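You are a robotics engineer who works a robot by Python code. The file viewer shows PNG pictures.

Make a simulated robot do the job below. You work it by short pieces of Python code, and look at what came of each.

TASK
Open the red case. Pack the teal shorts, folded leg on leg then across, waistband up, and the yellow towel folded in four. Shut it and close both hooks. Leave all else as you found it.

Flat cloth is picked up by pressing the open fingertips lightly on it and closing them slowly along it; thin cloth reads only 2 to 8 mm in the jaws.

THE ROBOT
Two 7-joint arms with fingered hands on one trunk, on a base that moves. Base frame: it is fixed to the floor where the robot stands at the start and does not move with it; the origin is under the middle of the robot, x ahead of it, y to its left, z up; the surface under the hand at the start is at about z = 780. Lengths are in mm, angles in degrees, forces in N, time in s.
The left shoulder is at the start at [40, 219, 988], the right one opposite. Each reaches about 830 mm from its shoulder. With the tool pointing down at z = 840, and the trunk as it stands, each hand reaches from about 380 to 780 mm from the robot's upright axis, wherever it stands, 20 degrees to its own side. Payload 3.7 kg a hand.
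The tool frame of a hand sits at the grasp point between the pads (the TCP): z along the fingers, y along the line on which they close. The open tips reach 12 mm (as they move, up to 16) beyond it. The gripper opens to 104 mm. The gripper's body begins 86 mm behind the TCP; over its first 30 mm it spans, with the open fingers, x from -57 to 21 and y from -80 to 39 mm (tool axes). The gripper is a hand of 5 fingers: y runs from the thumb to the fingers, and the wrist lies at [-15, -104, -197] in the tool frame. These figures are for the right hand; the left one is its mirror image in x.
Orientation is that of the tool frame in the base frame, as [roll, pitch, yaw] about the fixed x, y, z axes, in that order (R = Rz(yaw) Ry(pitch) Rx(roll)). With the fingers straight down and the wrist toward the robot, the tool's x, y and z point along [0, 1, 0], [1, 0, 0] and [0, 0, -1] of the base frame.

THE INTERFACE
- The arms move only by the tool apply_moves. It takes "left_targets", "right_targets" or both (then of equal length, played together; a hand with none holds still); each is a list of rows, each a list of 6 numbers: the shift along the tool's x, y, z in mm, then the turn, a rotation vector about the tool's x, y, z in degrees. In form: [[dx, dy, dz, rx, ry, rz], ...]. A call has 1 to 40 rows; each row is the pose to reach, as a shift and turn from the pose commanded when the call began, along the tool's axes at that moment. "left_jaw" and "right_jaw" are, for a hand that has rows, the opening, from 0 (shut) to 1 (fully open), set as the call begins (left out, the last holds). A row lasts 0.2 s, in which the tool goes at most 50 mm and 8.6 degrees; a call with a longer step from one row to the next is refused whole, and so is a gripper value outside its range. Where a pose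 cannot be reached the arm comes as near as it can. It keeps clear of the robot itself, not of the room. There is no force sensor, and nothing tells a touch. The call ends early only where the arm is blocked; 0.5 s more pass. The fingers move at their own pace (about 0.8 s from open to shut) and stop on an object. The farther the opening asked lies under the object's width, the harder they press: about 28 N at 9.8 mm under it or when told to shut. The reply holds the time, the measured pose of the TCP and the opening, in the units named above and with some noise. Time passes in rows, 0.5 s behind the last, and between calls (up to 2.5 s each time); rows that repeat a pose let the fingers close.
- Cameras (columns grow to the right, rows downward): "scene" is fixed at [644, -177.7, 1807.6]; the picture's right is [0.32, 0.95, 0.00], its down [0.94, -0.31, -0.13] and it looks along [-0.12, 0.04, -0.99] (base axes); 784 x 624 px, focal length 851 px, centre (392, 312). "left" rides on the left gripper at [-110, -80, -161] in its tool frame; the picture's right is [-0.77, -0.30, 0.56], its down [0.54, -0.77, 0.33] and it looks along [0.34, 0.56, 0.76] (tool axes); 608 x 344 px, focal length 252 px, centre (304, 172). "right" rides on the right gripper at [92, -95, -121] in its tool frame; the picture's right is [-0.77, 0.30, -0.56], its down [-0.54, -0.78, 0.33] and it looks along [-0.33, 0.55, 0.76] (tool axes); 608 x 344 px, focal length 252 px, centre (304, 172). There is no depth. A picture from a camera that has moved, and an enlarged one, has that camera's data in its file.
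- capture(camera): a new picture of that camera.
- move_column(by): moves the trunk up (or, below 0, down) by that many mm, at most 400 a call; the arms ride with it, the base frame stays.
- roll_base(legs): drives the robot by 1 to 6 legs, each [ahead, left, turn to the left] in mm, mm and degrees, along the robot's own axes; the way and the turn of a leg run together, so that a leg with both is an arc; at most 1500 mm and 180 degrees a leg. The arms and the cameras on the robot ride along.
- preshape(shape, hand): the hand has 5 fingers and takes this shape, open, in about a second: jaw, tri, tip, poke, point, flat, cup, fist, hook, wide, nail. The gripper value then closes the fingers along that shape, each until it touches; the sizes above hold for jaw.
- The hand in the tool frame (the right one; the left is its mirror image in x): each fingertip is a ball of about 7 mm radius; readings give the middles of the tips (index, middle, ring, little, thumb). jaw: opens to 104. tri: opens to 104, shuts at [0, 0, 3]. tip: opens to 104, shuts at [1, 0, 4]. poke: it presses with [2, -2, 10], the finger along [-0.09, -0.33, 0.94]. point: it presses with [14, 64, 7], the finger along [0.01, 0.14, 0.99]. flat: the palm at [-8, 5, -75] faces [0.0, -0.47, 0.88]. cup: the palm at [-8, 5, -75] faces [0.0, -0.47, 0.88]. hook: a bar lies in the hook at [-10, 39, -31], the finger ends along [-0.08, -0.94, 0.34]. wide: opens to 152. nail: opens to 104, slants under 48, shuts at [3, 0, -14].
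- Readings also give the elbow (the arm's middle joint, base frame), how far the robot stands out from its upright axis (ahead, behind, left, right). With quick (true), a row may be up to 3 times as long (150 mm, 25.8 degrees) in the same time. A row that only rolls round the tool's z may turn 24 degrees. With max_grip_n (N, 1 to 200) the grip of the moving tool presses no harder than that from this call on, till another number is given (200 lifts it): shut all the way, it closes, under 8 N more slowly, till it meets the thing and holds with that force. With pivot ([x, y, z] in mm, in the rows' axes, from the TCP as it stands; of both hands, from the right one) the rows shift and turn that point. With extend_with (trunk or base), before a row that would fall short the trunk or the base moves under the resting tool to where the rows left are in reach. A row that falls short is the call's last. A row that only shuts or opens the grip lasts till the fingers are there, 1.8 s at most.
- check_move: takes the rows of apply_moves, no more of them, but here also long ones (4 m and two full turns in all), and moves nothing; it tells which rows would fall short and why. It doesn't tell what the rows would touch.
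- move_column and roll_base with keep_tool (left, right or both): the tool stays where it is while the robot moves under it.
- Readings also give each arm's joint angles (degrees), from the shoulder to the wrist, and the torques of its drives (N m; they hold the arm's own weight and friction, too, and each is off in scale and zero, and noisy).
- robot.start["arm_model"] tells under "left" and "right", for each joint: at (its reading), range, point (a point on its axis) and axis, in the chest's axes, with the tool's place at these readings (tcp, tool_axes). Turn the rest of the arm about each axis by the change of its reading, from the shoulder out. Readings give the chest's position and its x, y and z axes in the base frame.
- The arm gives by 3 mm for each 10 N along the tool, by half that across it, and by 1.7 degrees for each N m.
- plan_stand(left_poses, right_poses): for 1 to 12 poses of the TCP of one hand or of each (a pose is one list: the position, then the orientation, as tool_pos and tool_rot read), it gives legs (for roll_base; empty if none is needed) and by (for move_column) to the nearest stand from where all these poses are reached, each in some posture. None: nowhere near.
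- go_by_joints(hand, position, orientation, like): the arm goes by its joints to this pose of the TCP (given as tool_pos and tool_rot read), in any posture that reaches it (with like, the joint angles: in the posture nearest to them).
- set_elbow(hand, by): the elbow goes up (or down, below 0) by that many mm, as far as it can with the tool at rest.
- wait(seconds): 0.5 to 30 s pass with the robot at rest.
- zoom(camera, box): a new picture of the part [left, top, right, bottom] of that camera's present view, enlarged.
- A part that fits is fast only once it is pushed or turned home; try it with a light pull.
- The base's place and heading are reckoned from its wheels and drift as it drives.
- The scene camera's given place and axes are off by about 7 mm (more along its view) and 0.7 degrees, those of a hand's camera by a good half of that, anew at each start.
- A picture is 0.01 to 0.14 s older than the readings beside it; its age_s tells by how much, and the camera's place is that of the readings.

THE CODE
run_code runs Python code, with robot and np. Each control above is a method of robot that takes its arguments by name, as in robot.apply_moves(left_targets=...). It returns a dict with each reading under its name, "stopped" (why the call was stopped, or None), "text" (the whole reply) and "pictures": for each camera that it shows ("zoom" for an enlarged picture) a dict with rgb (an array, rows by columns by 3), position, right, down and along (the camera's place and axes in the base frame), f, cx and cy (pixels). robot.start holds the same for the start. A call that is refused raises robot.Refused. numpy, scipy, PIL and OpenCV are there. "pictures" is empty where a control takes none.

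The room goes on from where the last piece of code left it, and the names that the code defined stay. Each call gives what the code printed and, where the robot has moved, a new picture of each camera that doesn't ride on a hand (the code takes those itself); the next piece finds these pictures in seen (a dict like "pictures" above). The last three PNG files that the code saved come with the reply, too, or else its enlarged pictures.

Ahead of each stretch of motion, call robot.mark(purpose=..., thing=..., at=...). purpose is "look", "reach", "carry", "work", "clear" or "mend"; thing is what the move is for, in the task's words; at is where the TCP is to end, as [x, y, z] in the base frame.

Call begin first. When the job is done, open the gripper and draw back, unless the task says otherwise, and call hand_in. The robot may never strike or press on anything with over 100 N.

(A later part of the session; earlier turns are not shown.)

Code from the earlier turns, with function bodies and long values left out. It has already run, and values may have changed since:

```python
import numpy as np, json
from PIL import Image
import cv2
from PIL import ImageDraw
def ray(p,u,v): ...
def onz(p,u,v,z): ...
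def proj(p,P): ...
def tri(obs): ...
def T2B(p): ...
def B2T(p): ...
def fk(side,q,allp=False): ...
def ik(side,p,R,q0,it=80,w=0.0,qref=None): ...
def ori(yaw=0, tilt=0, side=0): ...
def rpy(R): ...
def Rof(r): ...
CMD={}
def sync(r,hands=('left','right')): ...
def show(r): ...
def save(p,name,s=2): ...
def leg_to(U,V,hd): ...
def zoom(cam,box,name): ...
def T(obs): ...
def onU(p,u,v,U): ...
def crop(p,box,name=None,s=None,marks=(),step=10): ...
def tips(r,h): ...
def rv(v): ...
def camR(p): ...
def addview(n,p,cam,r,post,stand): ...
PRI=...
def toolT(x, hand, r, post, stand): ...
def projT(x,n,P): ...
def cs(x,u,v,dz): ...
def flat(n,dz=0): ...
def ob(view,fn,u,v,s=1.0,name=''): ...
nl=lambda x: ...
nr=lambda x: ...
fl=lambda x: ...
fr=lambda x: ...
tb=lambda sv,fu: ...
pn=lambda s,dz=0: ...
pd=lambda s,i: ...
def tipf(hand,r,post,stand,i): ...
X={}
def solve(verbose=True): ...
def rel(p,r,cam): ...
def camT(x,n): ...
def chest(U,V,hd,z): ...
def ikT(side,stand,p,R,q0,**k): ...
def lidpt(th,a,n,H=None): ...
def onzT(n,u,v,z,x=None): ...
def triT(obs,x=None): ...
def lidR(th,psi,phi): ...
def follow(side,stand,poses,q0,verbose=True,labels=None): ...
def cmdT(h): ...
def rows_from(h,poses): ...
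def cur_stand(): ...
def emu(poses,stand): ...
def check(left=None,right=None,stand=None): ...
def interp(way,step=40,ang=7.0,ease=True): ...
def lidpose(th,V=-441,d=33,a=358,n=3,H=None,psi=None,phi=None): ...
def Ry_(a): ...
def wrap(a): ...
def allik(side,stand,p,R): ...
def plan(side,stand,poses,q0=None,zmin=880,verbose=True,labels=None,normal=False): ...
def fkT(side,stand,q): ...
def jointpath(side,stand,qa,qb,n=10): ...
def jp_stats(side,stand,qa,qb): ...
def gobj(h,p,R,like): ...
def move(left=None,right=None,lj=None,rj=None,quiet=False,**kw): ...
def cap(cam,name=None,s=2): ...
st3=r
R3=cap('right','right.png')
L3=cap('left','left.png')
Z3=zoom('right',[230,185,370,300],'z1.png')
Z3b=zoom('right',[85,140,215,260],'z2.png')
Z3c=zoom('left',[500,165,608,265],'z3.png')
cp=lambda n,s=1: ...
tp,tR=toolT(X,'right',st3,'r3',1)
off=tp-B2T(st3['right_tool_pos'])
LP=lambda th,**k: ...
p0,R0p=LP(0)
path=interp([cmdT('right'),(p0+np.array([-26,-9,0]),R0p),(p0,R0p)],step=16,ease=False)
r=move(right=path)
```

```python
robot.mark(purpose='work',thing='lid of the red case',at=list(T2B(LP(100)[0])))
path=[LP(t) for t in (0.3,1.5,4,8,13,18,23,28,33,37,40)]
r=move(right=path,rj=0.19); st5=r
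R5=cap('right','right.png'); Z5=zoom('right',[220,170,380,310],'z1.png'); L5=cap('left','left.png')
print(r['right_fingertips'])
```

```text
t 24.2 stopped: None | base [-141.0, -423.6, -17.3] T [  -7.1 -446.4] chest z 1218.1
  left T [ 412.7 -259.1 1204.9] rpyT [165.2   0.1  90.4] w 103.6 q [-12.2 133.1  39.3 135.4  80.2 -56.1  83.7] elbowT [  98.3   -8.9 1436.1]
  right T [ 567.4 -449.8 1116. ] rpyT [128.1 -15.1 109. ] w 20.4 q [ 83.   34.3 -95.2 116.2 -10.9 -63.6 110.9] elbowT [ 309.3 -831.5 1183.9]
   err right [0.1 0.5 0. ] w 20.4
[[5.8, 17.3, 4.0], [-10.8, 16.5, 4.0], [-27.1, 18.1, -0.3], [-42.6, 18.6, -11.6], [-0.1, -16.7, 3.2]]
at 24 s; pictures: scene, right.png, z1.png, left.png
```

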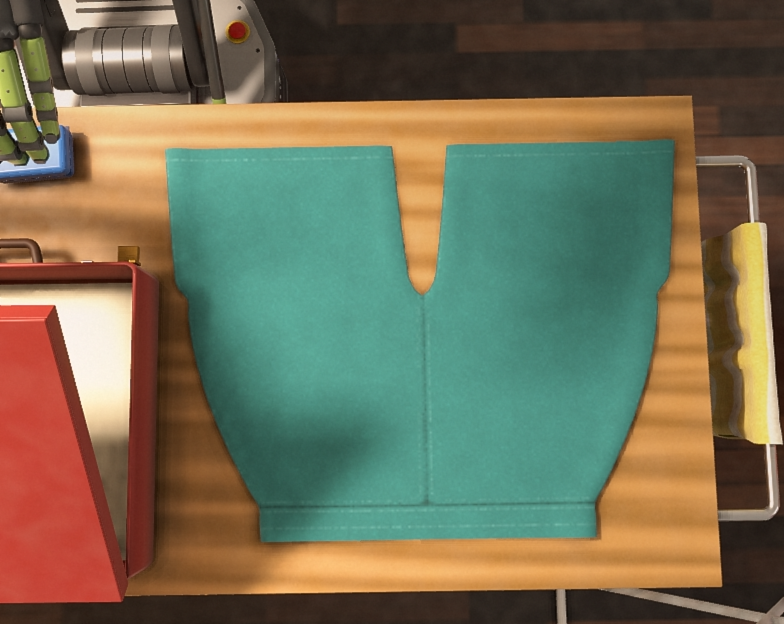

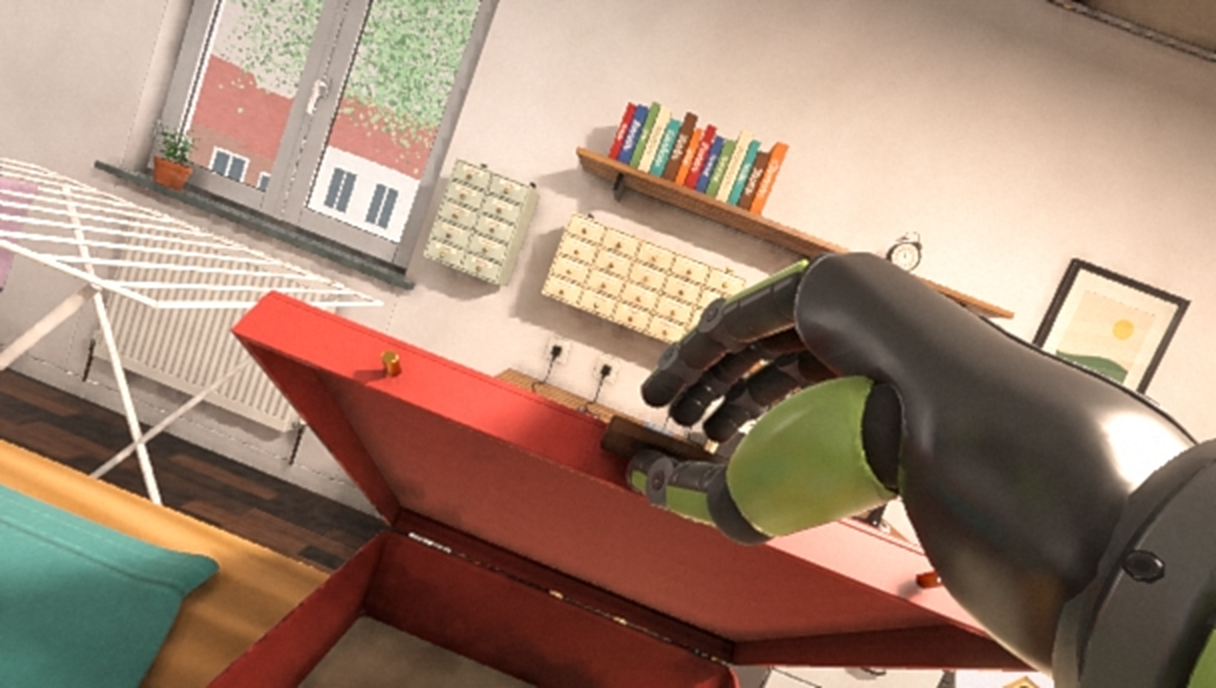

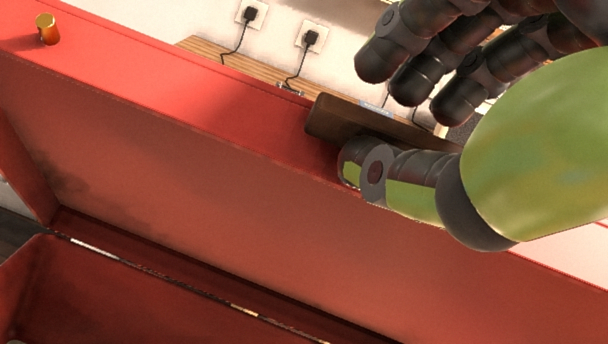

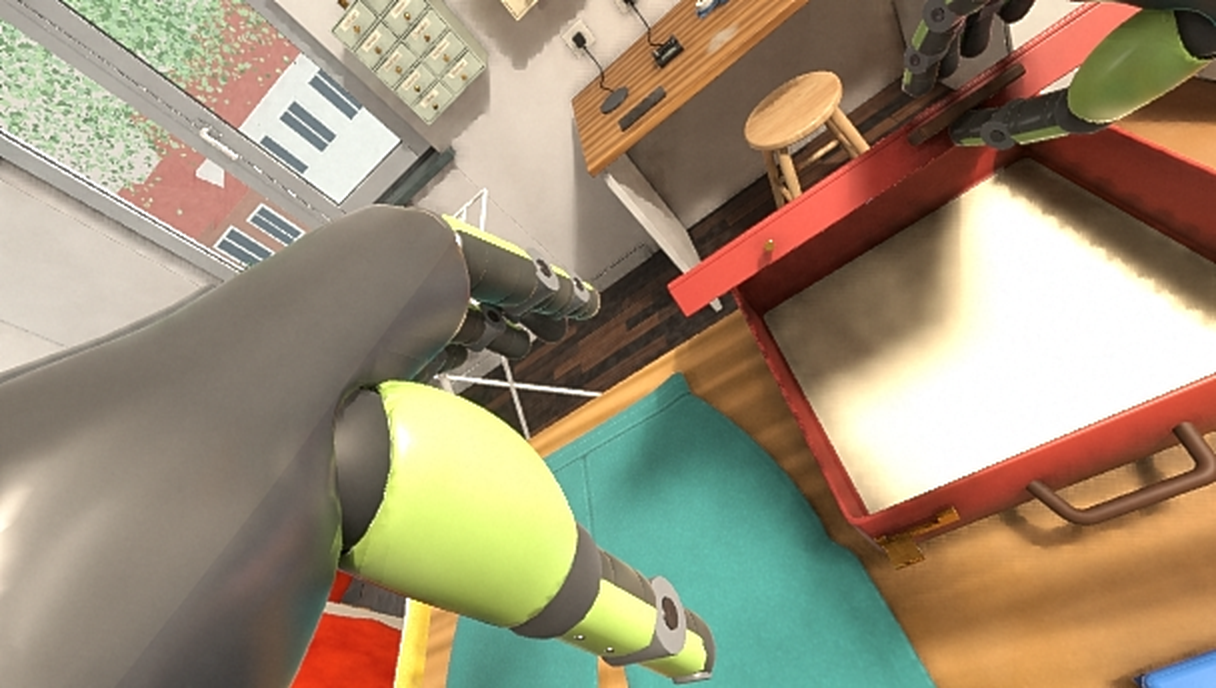

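```python
S5=seen['scene']
Z5c=zoom('left',[430,10,550,100],'z3.png')
PRI['r5']=(np.zeros(6),[5]*3+[.4]*3); PRI['hinge']=(np.array([348,-24.]),[8,8]); PRI['th5']=(np.array([40.]),[5]); PRI['l3']=(np.zeros(6),[4]*3+[.3]*3)
for n,p in dict(R5=R5,Z5=Z5).items(): addview(n,p,'right',st5,'r5',1)
for n,p in dict(L5=L5,Z5c=Z5c).items(): addview(n,p,'left',st5,'l3',1)
for n,p in dict(L3=L3,Z3c=Z3c).items(): addview(n,p,'left',st3,'l3',1)
def lidf(key,loc):
    def f(x):
        l=np.array(loc(x),float); h=np.array([x['hinge'][0],0,x['hinge'][1]]); l=h+rv([0,x[key][0],0])@(l-h); return cs(x,*l)
    return f
Lnl=lambda x:(0,x['case'][3],0); Lnlb=lambda x:(0,x['case'][3],x['lb'][2]); Lfl=lambda x:(x['case'][4],x['case'][3],0)
Lpin=lambda s:(lambda x:(x['pin'][0],s*x['pin'][1],x['pin'][2]))
crop(S5,(0,290,170,620),'a.png',3)
crop(R5,(100,130,380,344),'b.png',4)
```

```text
a.png box (0, 290, 170, 620) scale 3
b.png box (100, 130, 380, 344) scale 4
at 24 s; pictures: z3.png, a.png, b.png
```

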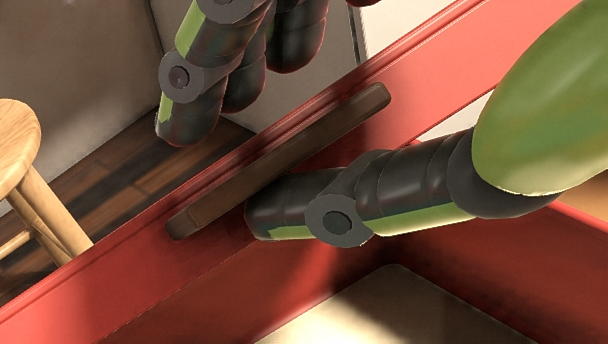

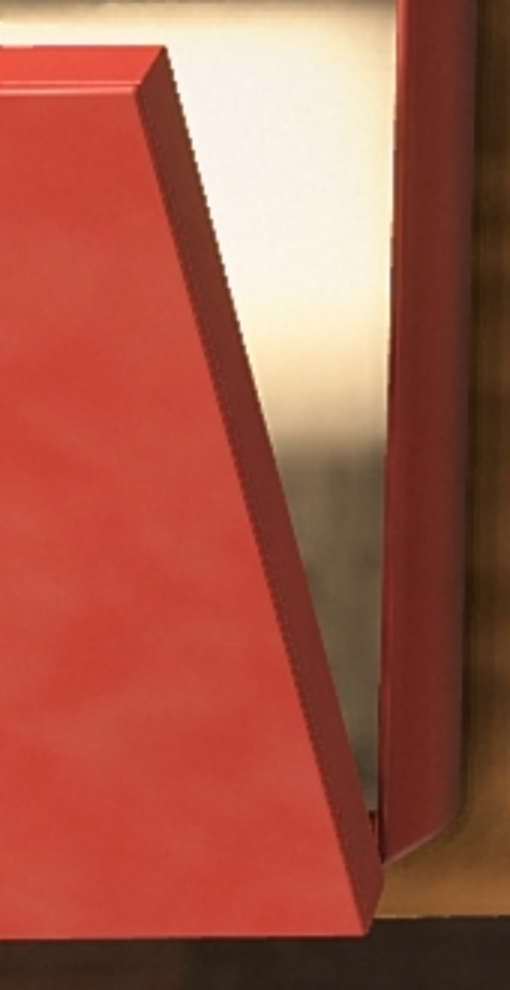

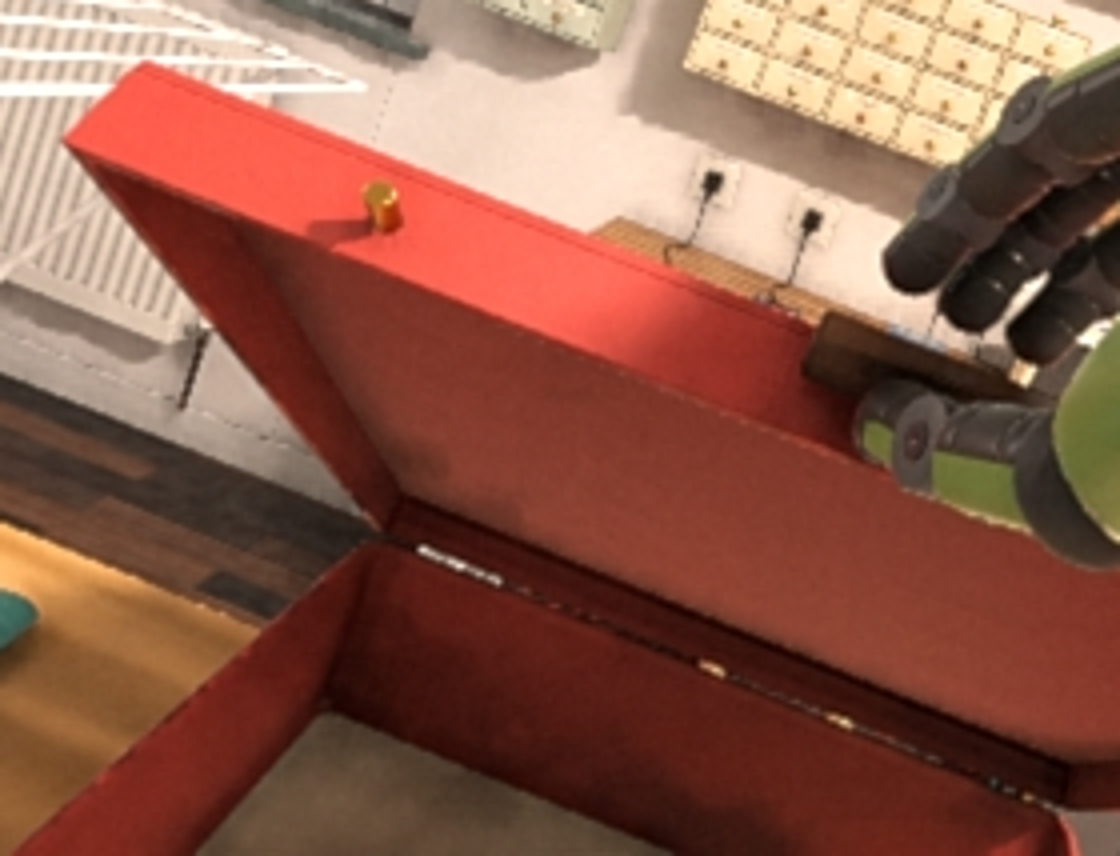

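```python
ob('S',lidf('th5',Lnl),135/3,290+93/3,.8,'l5');ob('S',lidf('th5',Lnlb),164/3,290+45/3,.8,'l5');ob('S',lidf('th5',Lfl),368/3,290+935/3,.8,'l5')
ob('R5',lidf('th5',Lnl),100+146/4,130+60/4,.8,'l5');ob('R5',lidf('th5',Lnlb),100+64/4,130+140/4,.8,'l5');ob('R5',lidf('th5',Lpin(1)),100+378/4,130+192/4,.8,'l5')
ob('L5',lidf('th5',Lnl),668/2,287/2,1,'l5');ob('L5',lidf('th5',Lnlb),687/2,316/2,1,'l5');ob('L5',lidf('th5',Lpin(1)),770/2,244/2,1,'l5')
ob('Z5c',lidf('th5',lambda x:(-x['tab'][1],-x['tab'][0],x['tab'][2])),381,83,3,'tab5');ob('Z5c',lidf('th5',lambda x:(0,x['tab'][0],x['tab'][2])),165,222,3,'tab5')
ob('Z5',lidf('th5',lambda x:(-x['tab'][1],x['tab'][0],x['tab'][2])),322,91,3,'tab5')
for i,(a,b) in {0:(376,62),1:(412,86),2:(452,105),4:(361,163)}.items(): ob('Z5',tipf('right',st5,'r5',1,i),a,b,3,'tipR5')
ob('Z5c',tipf('right',st5,'r5',1,4),272,212,4,'thumbR5');ob('Z5c',tipf('right',st5,'r5',1,0),182,122,4,'idxR5')
solve(False)
for k in ('case','hinge','th5','r5','r3','l3','lb','tab','zt'): print(k,X[k])
def inlid(P,th):
    c=X['case']; l=rv([0,0,c[2]]).T@(P-np.array([c[0],c[1],c[5]])); h=np.array([X['hinge'][0],0,X['hinge'][1]]); return h+rv([0,th,0]).T@(l-h)
for i in (4,0,1,2): print(i,inlid(tipf('right',st5,'r5',1,i)(X),X['th5'][0]))
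tp,tR=toolT(X,'right',st5,'r5',1); off=tp-B2T(st5['right_tool_pos']); print('true-told',off,'hinge told',cs(X,X['hinge'][0],0,X['hinge'][1])-off)
```

```text
cost 59.461200338621744 [('L1', 'tfl', [-0.4, -2.2]), ('R0', 'cr', [0.1, -2.2]), ('R0', 'wRb', [-0.3, 1.7]), ('R0', 'fr', [0.3, -2.5]), ('S', 'tipS2', [1.5, -0.9]), ('Z3', 'tipR3', [-0.2, -2.1]), ('Z3', 'tipR3', [-0.3, 2.8])]
case [ 482.4 -447.8   -0.6  180.7  347.7  898. ]
hinge [350.1 -24.2]
th5 [39.]
r5 [-1.6  3.7  5.7  0.2 -0.   0.3]
r3 [ 2.   3.6  8.9  0.4 -0.2 -0.2]
l3 [ 3.5 -1.6 -1.8 -0.2 -0.   0. ]
lb [  0.4 180.6 -23.5]
tab [24.  21.5 -4.7]
zt [780.7]
4 [-12.4   5.1 -17.8]
0 [-13.3  11.4  16.1]
1 [-6.3 -3.6 15.4]
2 [ -3.2 -20.2  17.2]
true-told [-3.9  5.2  5.7] hinge told [ 836.4 -456.9  868.1]
at 24 s; pictures: none, as the robot has not moved
```

```python
HINGE=np.array([836.,868.])
LP=lambda th,**k: lidpose(th,**{**dict(V=-448-4*(1-np.cos(np.radians(th))),d=33.5,a=361.5,n=6.4),**k})
print(LP(39)[0],cmdT('right')[0])
path=[LP(t) for t in (42,47,52,57,62,66,70,72)]
c=check(right=path)
if 'every row' in c['text']:
    r=move(right=path); st6=r
    R6=cap('right','right.png'); Z6=zoom('right',[220,170,380,310],'z1.png')
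    for stand in [(60,-380,22,1218),(50,-360,28,1218),(40,-350,32,1218)]:
        print(stand); plan('right',stand,[LP(t) for t in (72,80,90,95,100,103,105)],q0=np.array(r['right_joint angles']),normal=True)
```

```text
[ 567.5 -450.2 1115.3] [ 567.3 -450.3 1116. ]
every row is in reach
right fingertips at the last pose, as now bent (base frame): [[587.0, -656.0, 1235.0], [584.0, -672.0, 1229.0], [579.0, -687.0, 1227.0], [569.0, -704.0, 1231.0], [561.0, -650.0, 1214.0]]
t 26.3 stopped: None | base [-141.0, -423.6, -17.3] T [  -7.1 -446.4] chest z 1217.6
  left T [ 412.5 -258.7 1205. ] rpyT [165.2   0.1  90.4] w 103.6 q [-12.  133.1  39.4 135.4  80.4 -56.1  83.6] elbowT [  97.2   -9.2 1436.1]
  right T [ 741.7 -453.6 1225.8] rpyT [141.3 -20.2  97.1] w 20.2 q [101.   16.2 -92.   66.9  35.2 -42.9  87.9] elbowT [ 343.3 -738.9 1277. ]
   err right [ 0.   0.5 -0.4] w 20.2
(60, -380, 22, 1218)
no solution at 6 [ 949.8 -457.4 1224.3] D 618.0
(50, -360, 28, 1218)
   0 [ 742. -454. 1226.] [108.  79. -93. 114.  33. -57.  87.] mg 40 el [ 398. -771. 1242.] wr [ 544. -523. 1304.]
   1 [ 792. -455. 1237.] [110.  72. -94.  99.  42. -54.  80.] mg 40 el [ 423. -743. 1258.] wr [ 599. -519. 1329.]
   2 [ 856. -456. 1240.] [109.  61. -93.  77.  54. -52.  67.] mg 40 el [ 455. -696. 1272.] wr [ 671. -514. 1352.]
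   3 [ 888. -456. 1237.] [108.  55. -92.  63.  60. -50.  59.] mg 40 el [ 471. -664. 1279.] wr [ 708. -511. 1359.]
   4 [ 919. -457. 1232.] [106.  46. -91.  45.  69. -49.  47.] mg 40 el [ 486. -619. 1285.] wr [ 746. -509. 1364.]
   5 [ 938. -457. 1228.] [105.  41. -90.  34.  72. -47.  41.] mg 40 el [ 493. -589. 1285.] wr [ 764. -506. 1360.]
   6 [ 950. -457. 1224.] [104.  35. -90.  22.  76. -45.  34.] mg 40 el [ 496. -557. 1287.] wr [ 776. -504. 1358.]
(40, -350, 32, 1218)
   0 [ 742. -454. 1226.] [ 116.   86. -101.  114.   35.  -55.   84.] mg 40 el [ 388. -762. 1234.] wr [ 544. -523. 1304.]
   1 [ 792. -455. 1237.] [114.  79. -97. 100.  44. -54.  76.] mg 40 el [ 416. -734. 1250.] wr [ 599. -519. 1329.]
   2 [ 856. -456. 1240.] [110.  68. -93.  78.  54. -52.  64.] mg 40 el [ 451. -688. 1266.] wr [ 671. -514. 1352.]
   3 [ 888. -456. 1237.] [109.  61. -92.  64.  61. -50.  56.] mg 40 el [ 468. -656. 1273.] wr [ 708. -511. 1359.]
   4 [ 919. -457. 1232.] [107.  53. -91.  47.  68. -49.  45.] mg 40 el [ 485. -613. 1280.] wr [ 746. -509. 1364.]
   5 [ 938. -457. 1228.] [106.  47. -90.  36.  71. -47.  40.] mg 40 el [ 492. -584. 1282.] wr [ 764. -506. 1360.]
   6 [ 950. -457. 1224.] [105.  42. -89.  26.  75. -45.  34.] mg 40 el [ 497. -556. 1284.] wr [ 776. -504. 1358.]
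at 26 s; pictures: scene, right.png, z1.png
```

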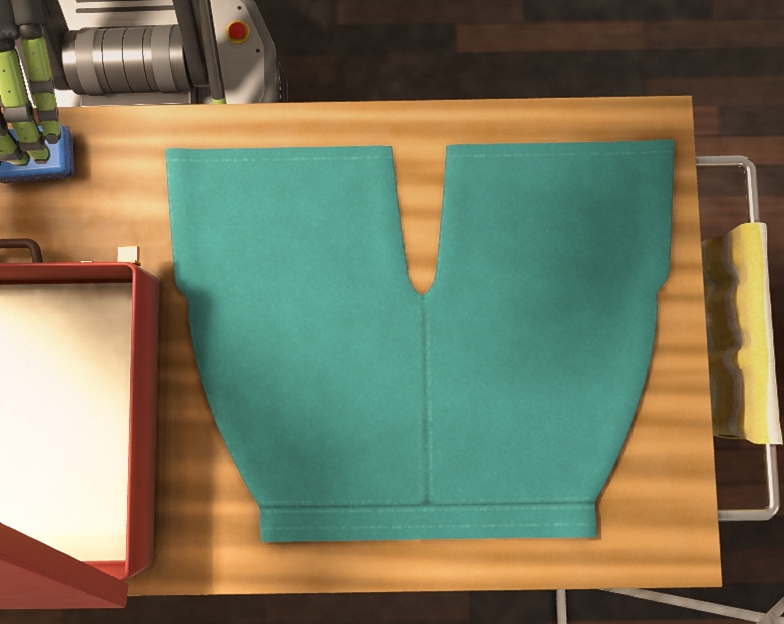

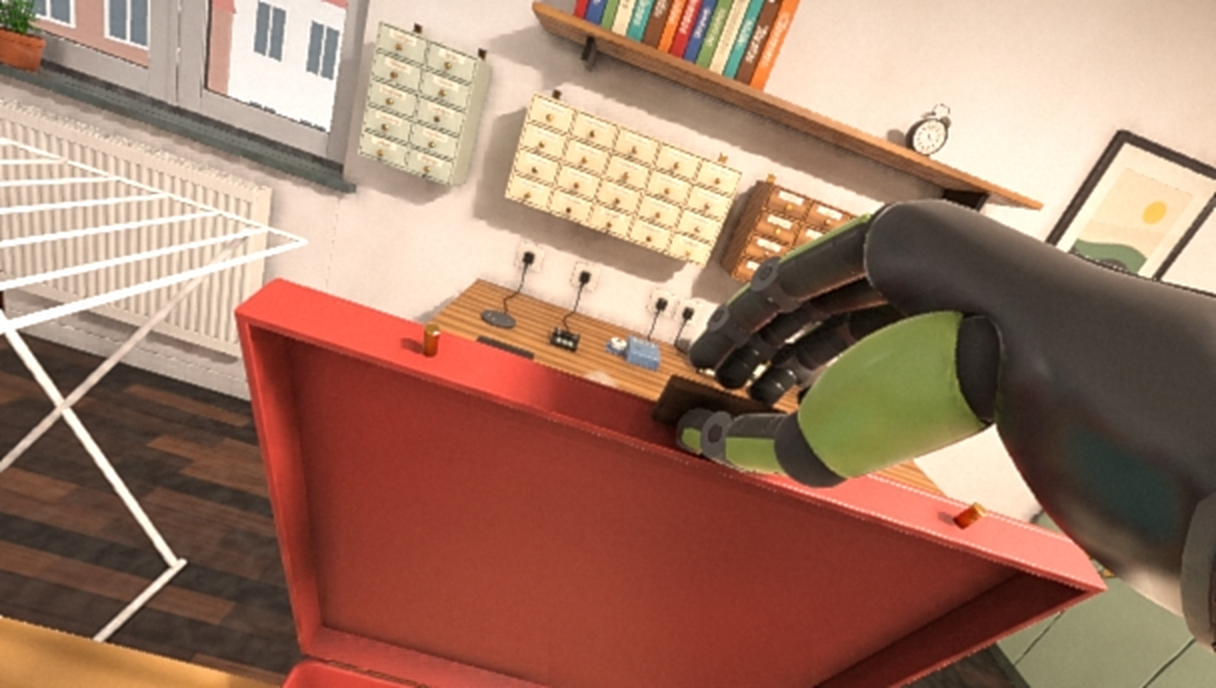

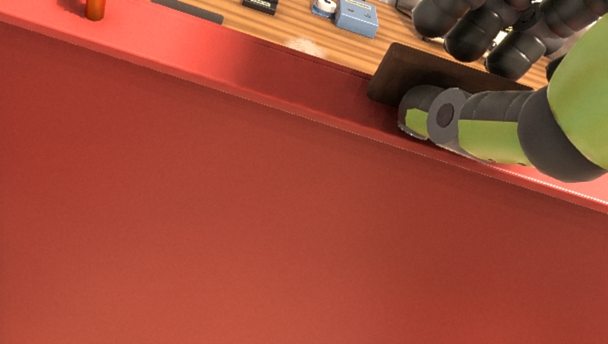

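```python
lg=leg_to(50,-368,26); print(lg)
keep=CMD['right']
r=robot.roll_base(legs=[lg],keep_tool='right'); show(r); sync(r); st7=r
print('drift',B2T(r['right_tool_pos'])-B2T(keep[0]))
R7=cap('right','right.png'); Z7=zoom('right',[250,150,450,280],'z1.png')
check(right=[LP(t) for t in (76,80,85,90,95,100,103,105)])
```

```text
[74.00099441731643, 63.9521434789072, 25.8]
t 31.1 stopped: None | base [-63.4, -368.7, 8.1] T [  50.4 -370.7] chest z 1218.0
  left T [ 347.5  -23.  1205.1] rpyT [165.2   0.  115.5] w 103.6 q [-12.3 133.2  39.3 135.2  80.2 -56.   83.7] elbowT [ -43.3   70.2 1437. ]
  right T [ 739.4 -461.5 1226. ] rpyT [141.3 -20.3  96.3] w 21.3 q [105.8  74.5 -91.5 113.7  32.4 -58.9  89.2] elbowT [ 402.8 -782.2 1246.9]
drift [-2.3 -7.5 -0.2]
every row is in reach
right fingertips at the last pose, as now bent (base frame): [[786.0, -723.0, 1229.0], [780.0, -738.0, 1223.0], [773.0, -753.0, 1222.0], [762.0, -769.0, 1228.0], [756.0, -712.0, 1216.0]]
at 31 s; pictures: scene, right.png, z1.png
```

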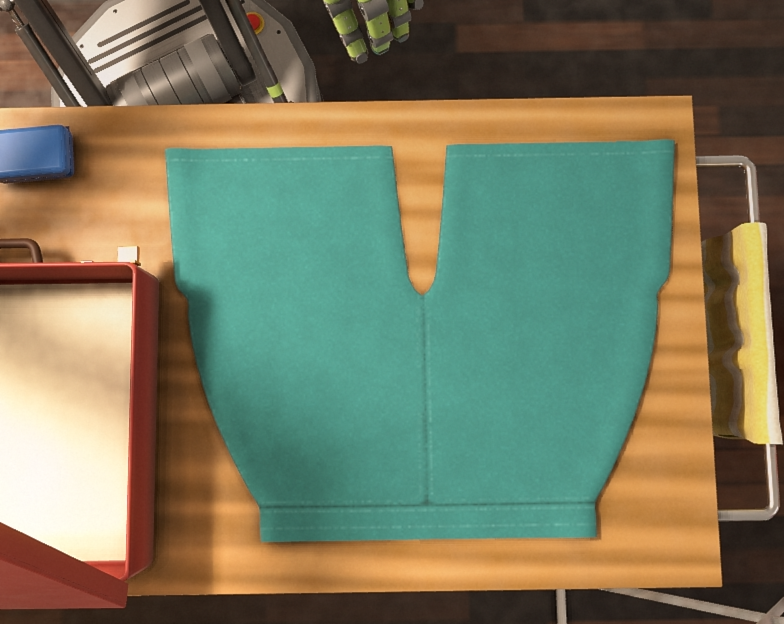

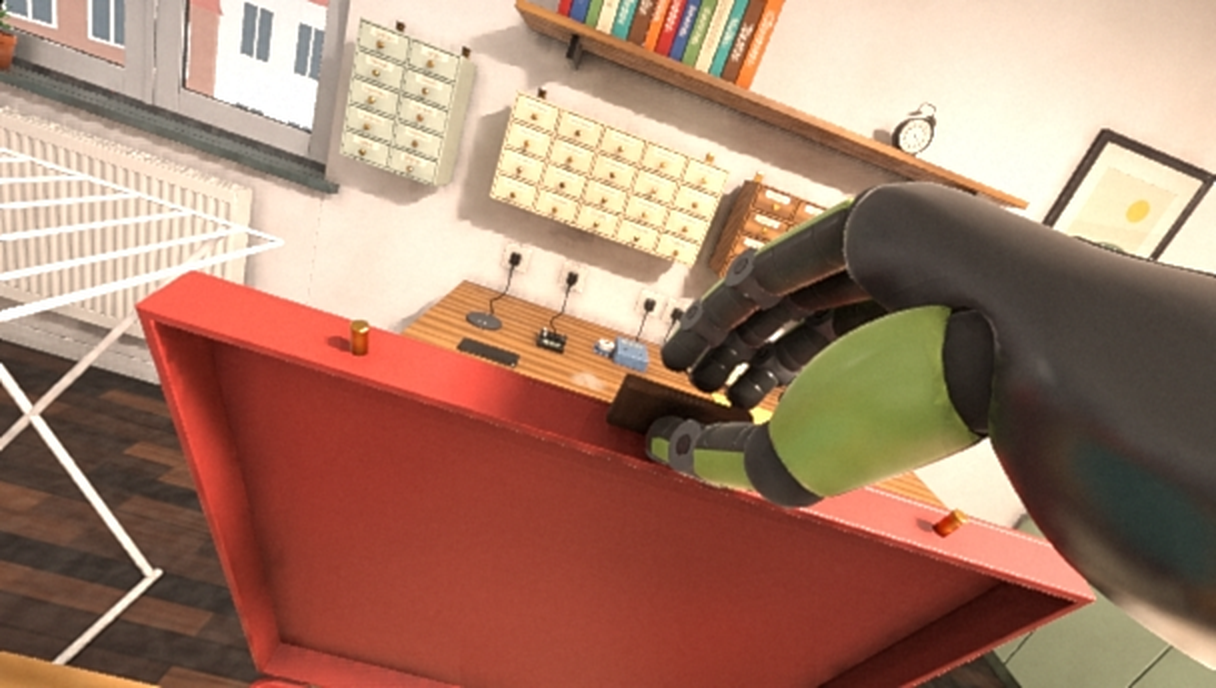

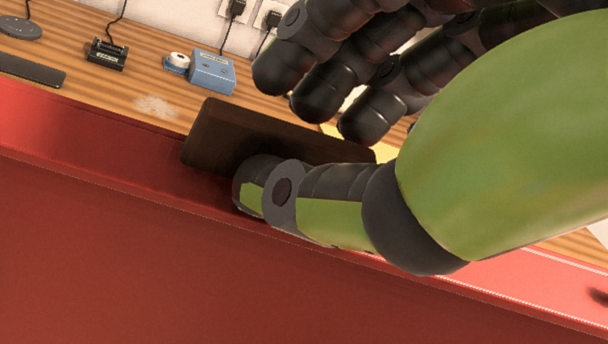

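```python
OFF=B2T(st7['right_tool_pos'])-LP(72)[0]; print(OFF)
def LP2(th,**k):
    p,R=LP(th,**{**dict(a=362.5,phi=np.interp(th,[72,90,100,110],[-19.6,-22,-24,-33])),**k}); return p+OFF,R
path=[LP2(t) for t in (74,78,82,86,89,91,92)]
c=check(right=path+[LP2(t) for t in (96,100,103,105)])
r=move(right=path); st8=r
R8=cap('right','right.png'); Z8=zoom('right',[250,150,450,280],'z1.png'); print(r['right_fingertips'])
```

```text
[-2.3 -7.5 -0.2]
right hand would fall short: row 10, 11 (row 10: the arm is stretched; short by 13.0 mm and 1.0 degrees; no clear posture reaches the last pose from here; it does with the base 100.0 mm ahead and 0.0 to the left; it does with the tool turned by [11.0, -28.0, -3.0] degrees about the base axes; with extend_with the robot looks for a place from which the rows are in reach)
right fingertips at the last pose, as now bent (base frame): [[784.0, -729.0, 1225.0], [777.0, -743.0, 1220.0], [771.0, -759.0, 1218.0], [762.0, -776.0, 1224.0], [751.0, -719.0, 1217.0]]
t 33.5 stopped: None | base [-63.4, -368.7, 8.1] T [  50.4 -370.7] chest z 1217.8
  left T [ 347.6  -23.3 1205.2] rpyT [165.2   0.  115.5] w 103.6 q [-12.1 133.1  39.3 135.4  80.3 -56.1  83.7] elbowT [ -44.1   70.  1435.8]
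  right T [ 867.  -462.2 1238.4] rpyT [159.8 -20.6  89.3] w 21.3 q [108.6  52.2 -90.8  64.3  66.3 -54.   55.3] elbowT [ 466.1 -683.5 1284.9]
   err right [-0.2  0.8  0. ] w 21.3
[[5.8, 17.3, 4.0], [-10.8, 16.5, 4.0], [-27.1, 18.1, -0.3], [-42.6, 18.6, -11.6], [0.4, -17.9, 2.4]]
at 34 s; pictures: scene, right.png, z1.png
```

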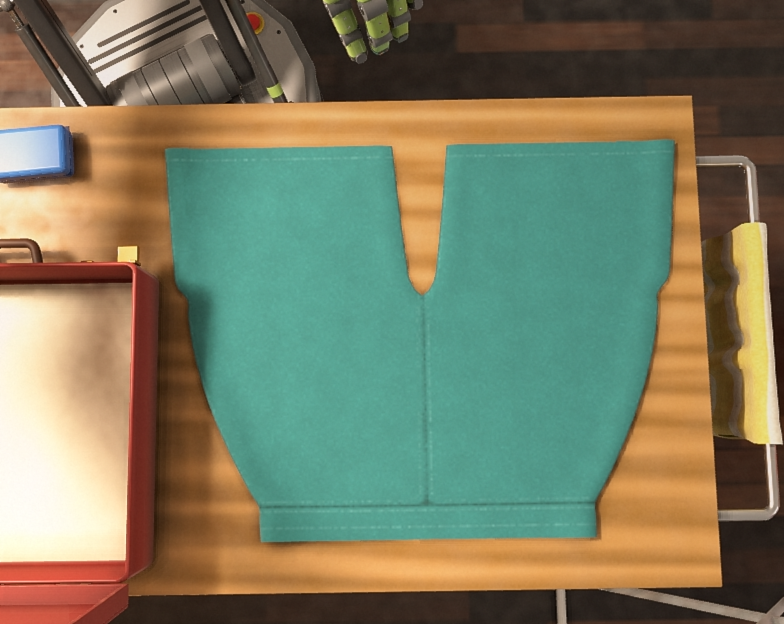

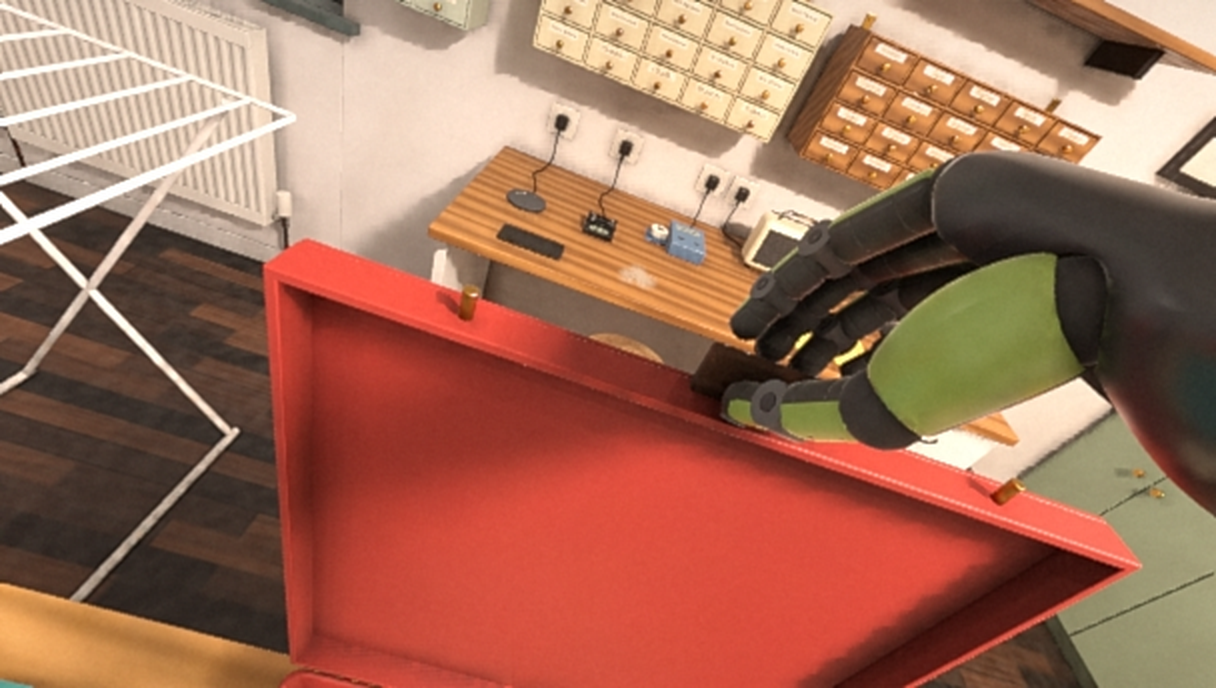

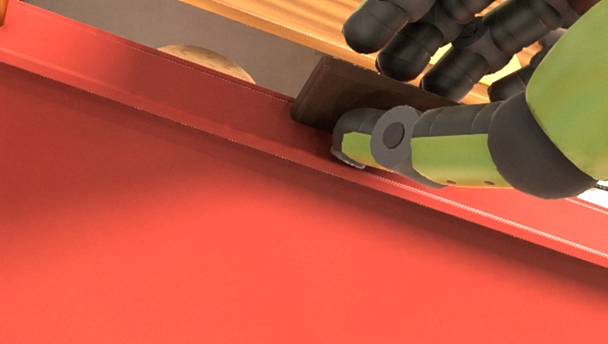

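```python
S8=seen['scene']
PRI['r8']=(np.zeros(6),[6]*3+[.4]*3); PRI['th8']=(np.array([92.]),[5]); PRI['s2']=(np.zeros(3),[8,8,.8])
for n,p in dict(R8=R8,Z8=Z8).items(): addview(n,p,'right',st8,'r8',2)
ob('R8',lidf('th8',Lnl),305/2,238/2,.8,'l8');ob('R8',lidf('th8',Lnlb),265/2,266/2,.8,'l8');ob('R8',lidf('th8',Lpin(1)),470/2,290/2,.8,'l8');ob('R8',lidf('th8',Lpin(-1)),1017/2,484/2,.8,'l8')
ob('R8',lidf('th8',lambda x:(0,-x['case'][3],x['lb'][2])),1141/2,567/2,.8,'l8');ob('R8',lidf('th8',lambda x:(x['case'][4],x['case'][3],x['lb'][2])),290/2,660/2,1.2,'l8h')
ob('Z8',lidf('th8',lambda x:(-x['tab'][1],x['tab'][0],x['tab'][2]-5)),327,54,3,'tab8');ob('Z8',lidf('th8',lambda x:(0,x['tab'][0],x['tab'][2]-5)),291,117,3,'tab8')
for i,(a,b) in {0:(366,30),1:(401,57),2:(444,79),4:(357,141)}.items(): ob('Z8',tipf('right',st8,'r8',2,i),a,b,3,'tipR8')
ob('S',lidf('th8',Lfl),128,611,1,'l8')
solve(False)
for k in ('case','hinge','th8','r8','s2'): print(k,X[k])
for i in (4,0,1,2): print(i,inlid(tipf('right',st8,'r8',2,i)(X),X['th8'][0]))
crop(S8,(0,520,200,624),'a.png',5)
```

```text
cost 73.79109172224722 [('L1', 'tfl', [-0.4, -2.2]), ('R0', 'cr', [0.2, -2.1]), ('R0', 'wRb', [-0.3, 1.7]), ('R0', 'fr', [0.3, -2.5]), ('S', 'tipS2', [1.5, -0.9]), ('Z3', 'tipR3', [-0.4, -2.2]), ('Z3', 'tipR3', [-0.6, 2.5]), ('Z8', 'tab8', [-0.6, 2.7]), ('Z8', 'tipR8', [0.3, 1.7]), ('Z8', 'tipR8', [2.5, -2.4])]
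case [ 481.6 -448.    -0.7  180.6  347.4  897.9]
hinge [351.4 -25.1]
th8 [92.]
r8 [-0.6 -0.   3.9 -0.2  0.2  0.2]
s2 [-0.9 -0.5  1. ]
4 [-10.8   7.2 -20. ]
0 [-23.8   9.3  13.1]
1 [-17.8  -6.2  12.9]
2 [-16.4 -23.   13.3]
a.png box (0, 520, 200, 624) scale 5
at 34 s; pictures: a.png
```

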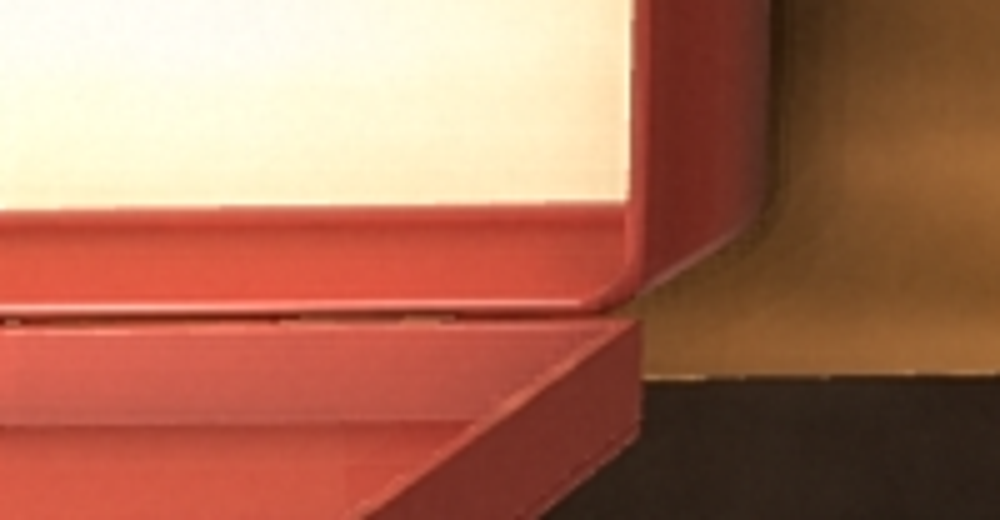

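```python
r=move(right=[LP2(t) for t in (94,96,97.5,98)])
R9=cap('right'); Z9=zoom('right',[250,120,480,280],'z1.png'); st9=r
robot.mark(purpose='clear',thing='lid of the red case',at=list(T2B([700,-430,1270])))
p,R=cmdT('right')
r=move(right=[(p+np.array([-1,0,3]),R),(p+np.array([-3,0,10]),R),(p+np.array([-8,0,22]),R)],rj=0.45); st10=r
R10=cap('right','right.png')
```

```text
t 34.8 stopped: None | base [-63.4, -368.8, 8.1] T [  50.4 -370.8] chest z 1217.8
  left T [ 347.5  -23.3 1205.2] rpyT [165.2   0.  115.5] w 103.6 q [-12.  133.1  39.3 135.5  80.3 -56.1  83.7] elbowT [ -44.1   70.  1435.8]
  right T [ 904.8 -462.9 1233.5] rpyT [165.  -20.   87.3] w 19.9 q [106.7  40.5 -87.5  39.3  75.7 -54.7  38.6] elbowT [ 484.4 -621.  1293.2]
   err right [-0.8  0.6  0.3] w 19.9
t 35.7 stopped: None | base [-63.4, -368.7, 8.1] T [  50.4 -370.7] chest z 1217.8
  left T [ 347.   -23.2 1205.3] rpyT [165.2   0.  115.5] w 103.6 q [-12.  133.1  39.3 135.5  80.3 -56.1  83.7] elbowT [ -45.4   70.6 1435.9]
  right T [ 897.1 -462.  1255.4] rpyT [165.  -19.9  87.2] w 47.6 q [108.9  40.4 -87.   39.9  75.1 -57.3  38.9] elbowT [ 482.3 -621.8 1302. ]
   err right [-0.5  1.4  0.2] w 47.6
at 36 s; pictures: scene, z1.png, right.png
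```

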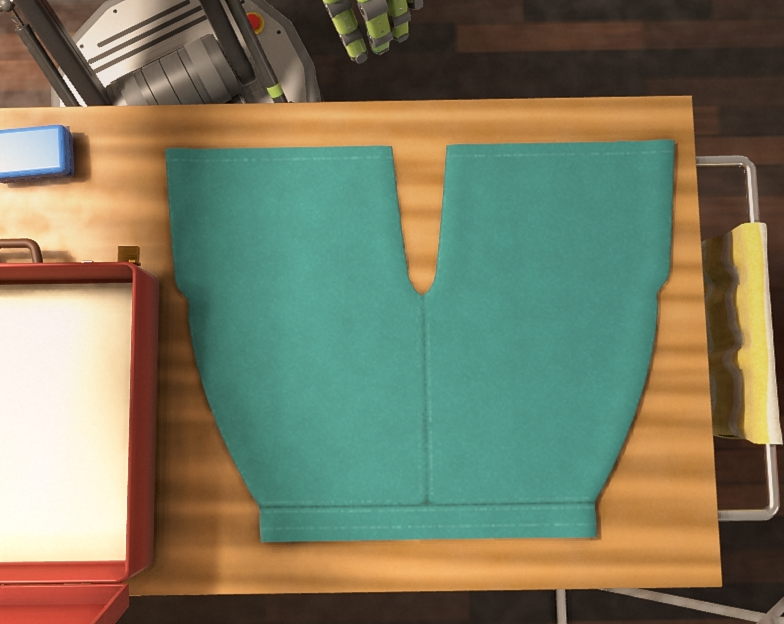

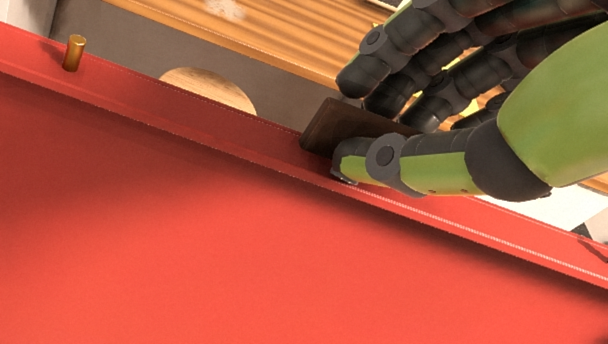

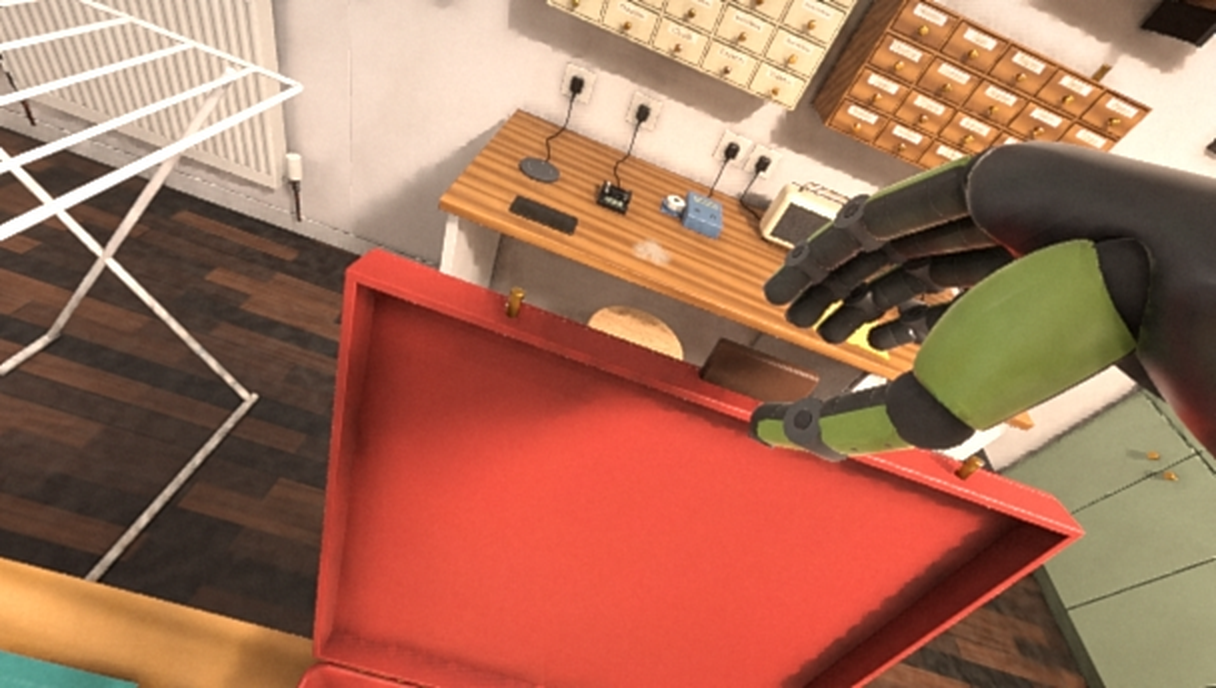

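```python
S10=seen['scene']
PRI['th10']=(np.array([100.]),[5]); PRI['r10']=(X['r8'].copy(),[4]*3+[.3]*3)
addview('R10',R10,'right',st10,'r10',2)
ob('R10',lidf('th10',Lnl),378/2,248/2,.8,'l10');ob('R10',lidf('th10',Lnlb),346/2,269/2,.8,'l10');ob('R10',lidf('th10',Lpin(1)),517/2,291/2,.8,'l10');ob('R10',lidf('th10',Lpin(-1)),977/2,461/2,.8,'l10')
ob('R10',lidf('th10',lambda x:(0,-x['case'][3],x['lb'][2])),1083/2,533/2,.8,'l10');ob('R10',lidf('th10',lambda x:(x['case'][4],x['case'][3],x['lb'][2])),314/2,655/2,1.2,'l10h')
solve(False)
for k in ('case','hinge','th10','r10','s2','zt'): print(k,X[k])
def S2T(u,v,z=784): return onzT('S',u,v,z)
def T2S(P): return projT(X,'S',P)
print('rim',S2T(131,266,874),S2T(126,580,874),S2T(0,268,874),S2T(0,581,874),'floor',S2T(132,283,786),S2T(125,561,786))
print('floor corners',[onzT('L5',u/2,v/2,786) for u,v in ((765,316),(1025,157),(872,514))])
def tealmask(rgb):
    h=cv2.cvtColor(rgb,cv2.COLOR_RGB2HSV); return ((h[...,0]>70)&(h[...,0]<100)&(h[...,1]>70)&(h[...,2]>35)).astype(np.uint8)
def topview(p,name=None,z=784,U=(250,900),V=(-450,520),s=1.3,marks=(),grid=True):
    W=int((V[1]-V[0])*s);H=int((U[1]-U[0])*s)
    uu,vv=np.meshgrid(U[1]-(np.arange(H)+.5)/s,V[1]-(np.arange(W)+.5)/s,indexing='ij')
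    o,R=camT(X,'S'); q=(np.stack([uu,vv,np.full_like(uu,z)],-1)-o)@R
    mx=(p['cx']+p['f']*q[...,0]/q[...,2]-.5).astype(np.float32);my=(p['cy']+p['f']*q[...,1]/q[...,2]-.5).astype(np.float32)
    im=Image.fromarray(cv2.remap(p['rgb'],mx,my,cv2.INTER_CUBIC)); d=ImageDraw.Draw(im)
    px=lambda u,v:((V[1]-v)*s,(U[1]-u)*s)
    if grid:
        for u in range(int(np.ceil(U[0]/50)*50),U[1],50):
            for v in range(int(np.ceil(V[0]/50)*50),V[1],50):
                x,y=px(u,v); d.line([x-3,y,x+3,y],fill=(0,0,0));d.line([x,y-3,x,y+3],fill=(0,0,0))
            d.text((2,px(u,0)[1]-5),str(u),fill=(255,255,255))
        for v in range(int(np.ceil(V[0]/50)*50),V[1],50): d.text((px(0,v)[0]-10,2),str(v),fill=(255,255,255))
    for m in marks:
        x,y=px(m[0],m[1]); d.ellipse([x-5,y-5,x+5,y+5],outline=(255,0,255),width=2)
    if name: im.save(name)
    return im
def outline(p,mask,z=784,eps=2.0):
    cs_,_=cv2.findContours(cv2.morphologyEx(mask,cv2.MORPH_OPEN,np.ones((3,3))),cv2.RETR_EXTERNAL,cv2.CHAIN_APPROX_NONE); c=max(cs_,key=cv2.contourArea)
    return np.array([S2T(u+.5,v+.5,z)[:2] for u,v in cv2.approxPolyDP(c,eps,True)[:,0]])
print(outline(S10,tealmask(S10['rgb'])).round().tolist())
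topview(S10,'top.png')
```

```text
cost 76.19863828802113 [('L1', 'tfl', [-0.4, -2.2]), ('R0', 'cr', [0.2, -2.1]), ('R0', 'wRb', [-0.4, 1.8]), ('R0', 'fr', [0.3, -2.5]), ('S', 'tipS2', [1.5, -0.9]), ('Z3', 'tipR3', [-0.4, -2.1]), ('Z3', 'tipR3', [-0.6, 2.5]), ('Z8', 'tab8', [-0.6, 2.7]), ('Z8', 'tipR8', [0.3, 1.7]), ('Z8', 'tipR8', [2.5, -2.4]), ('R10', 'l10', [-1.7, -0.3])]
case [ 481.7 -448.    -0.7  180.6  347.4  898. ]
hinge [351.6 -25. ]
th10 [100.]
r10 [-0.4  0.   3.  -0.2  0.1  0.3]
s2 [-0.8 -1.1  1.1]
zt [780.5]
rim [ 488.7 -273.5  874. ] [ 829.3 -274.4  874. ] [ 487.1 -420.5  874. ] [ 827.3 -409.6  874. ] floor [ 493.3 -299.8  786. ] [ 823.3 -303.8  786. ]
floor corners [array([ 816.5, -283.9,  786. ]), array([ 816.8, -622.7,  786. ]), array([ 521.4, -278.7,  786. ])]
[[333.0, 370.0], [331.0, 92.0], [491.0, 73.0], [508.0, 67.0], [519.0, 55.0], [509.0, 42.0], [491.0, 35.0], [331.0, 18.0], [326.0, -257.0], [333.0, -259.0], [493.0, -246.0], [516.0, -230.0], [564.0, -226.0], [638.0, -206.0], [696.0, -182.0], [763.0, -145.0], [803.0, -142.0], [807.0, 248.0], [769.0, 249.0], [721.0, 277.0], [666.0, 303.0], [593.0, 328.0], [547.0, 337.0], [525.0, 337.0], [496.0, 354.0]]
at 36 s; pictures: top.png
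```

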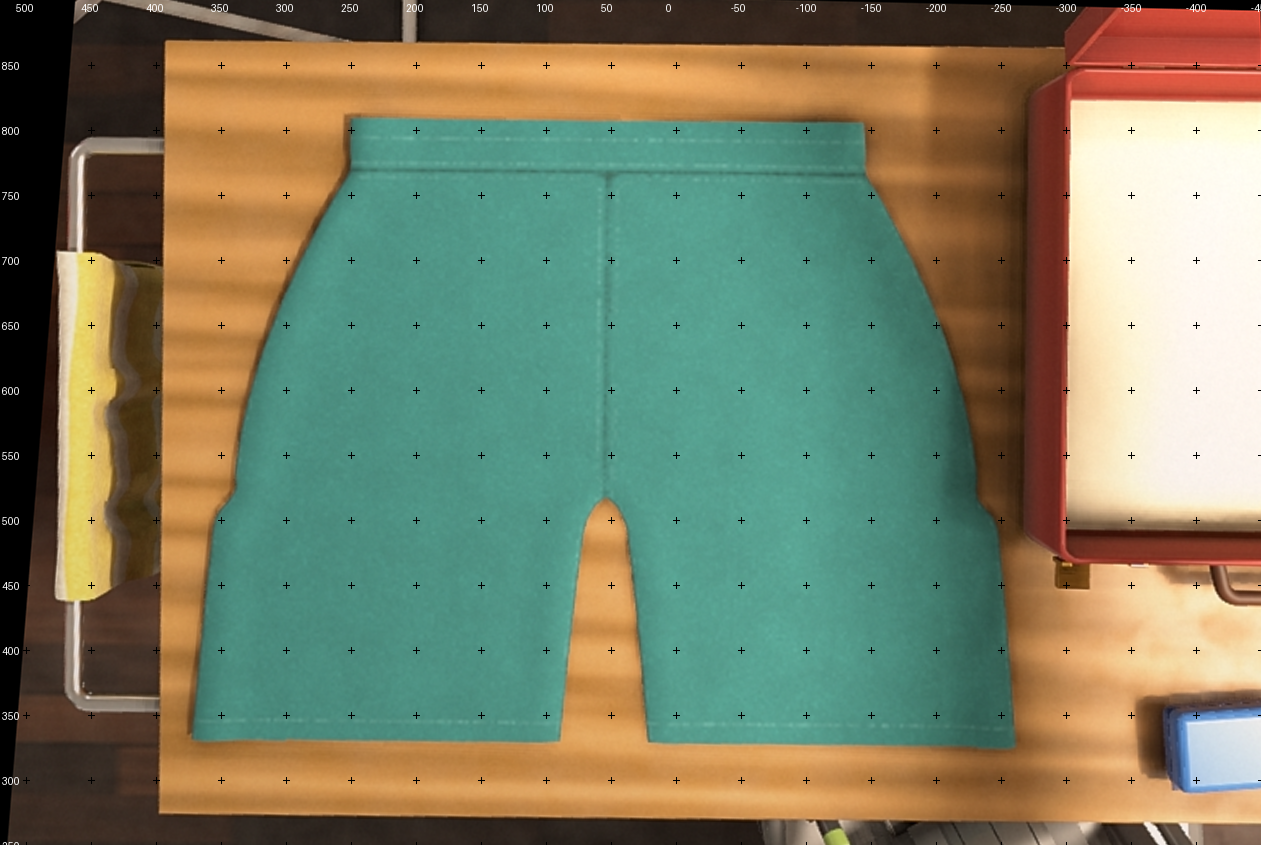

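```python
ZG=791.
def foldpaths(Lb,yR=(62,50),yL=(-80,-80),n=4):
    # far (right) hand at the waist, near (left) hand at the hem; base rolls Lb in the middle
    A=[];B=[]
    hR=np.sqrt(max(140**2-(Lb/2)**2,50**2)); hL=np.sqrt(245**2-(Lb/2)**2)
    for t in np.linspace(0,1,n):
        A.append(((np.array([776,-100+(54-Lb/2+100)*t,ZG+hR*t]),ori(yR[0])),(np.array([352,-205+(54-Lb/2+205)*t,ZG+hL*t]),ori(yL[0]))))
        B.append(((np.array([776,54+Lb/2+(205-54-Lb/2)*t,ZG+hR*(1-t)]),ori(yR[0]+(yR[1]-yR[0])*t)),(np.array([352,54+Lb/2+(310-54-Lb/2)*t,ZG+hL*(1-t)]),ori(yL[0]+(yL[1]-yL[0])*t))))
    return A,B
res=[]
for Lb in (200,):
  A,B=foldpaths(Lb,n=3)
  for hd in (25,35,45):
    for U in (30,55):
      for V in (-260,-200,-140):
        for z in (1050,1120):
            sts=[(U,V,hd,z)]*len(A)+[(U,V+Lb,hd,z)]*len(B)
            a=plan('right',sts,[x[0] for x in A+B],verbose=False,normal=True,zmin=930)
            if a is None: continue
            b=plan('left',sts,[x[1] for x in A+B],verbose=False,normal=True)
            if b is None: continue
            res.append((round(min(a['margin'],b['margin'])),Lb,hd,U,V,z,round(a['Q'][:,3].min()),round(b['Q'][:,3].max()),round(a['margin']),round(b['margin'])))
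res.sort(reverse=True)
for x in res: print(x)
```

```text
(25, 200, 35, 55, -260, 1050, 14, 108, 25, 25)
(24, 200, 35, 55, -200, 1120, 37, 109, 39, 24)
(24, 200, 25, 55, -140, 1120, 27, 116, 37, 24)
(23, 200, 45, 55, -260, 1120, 41, 99, 35, 23)
(23, 200, 45, 55, -260, 1050, 48, 99, 40, 23)
(23, 200, 35, 55, -200, 1050, 44, 108, 40, 23)
(23, 200, 25, 55, -140, 1050, 37, 115, 35, 23)
(21, 200, 35, 30, -200, 1050, 28, 102, 40, 21)
at 36 s; pictures: none, as the robot has not moved
```

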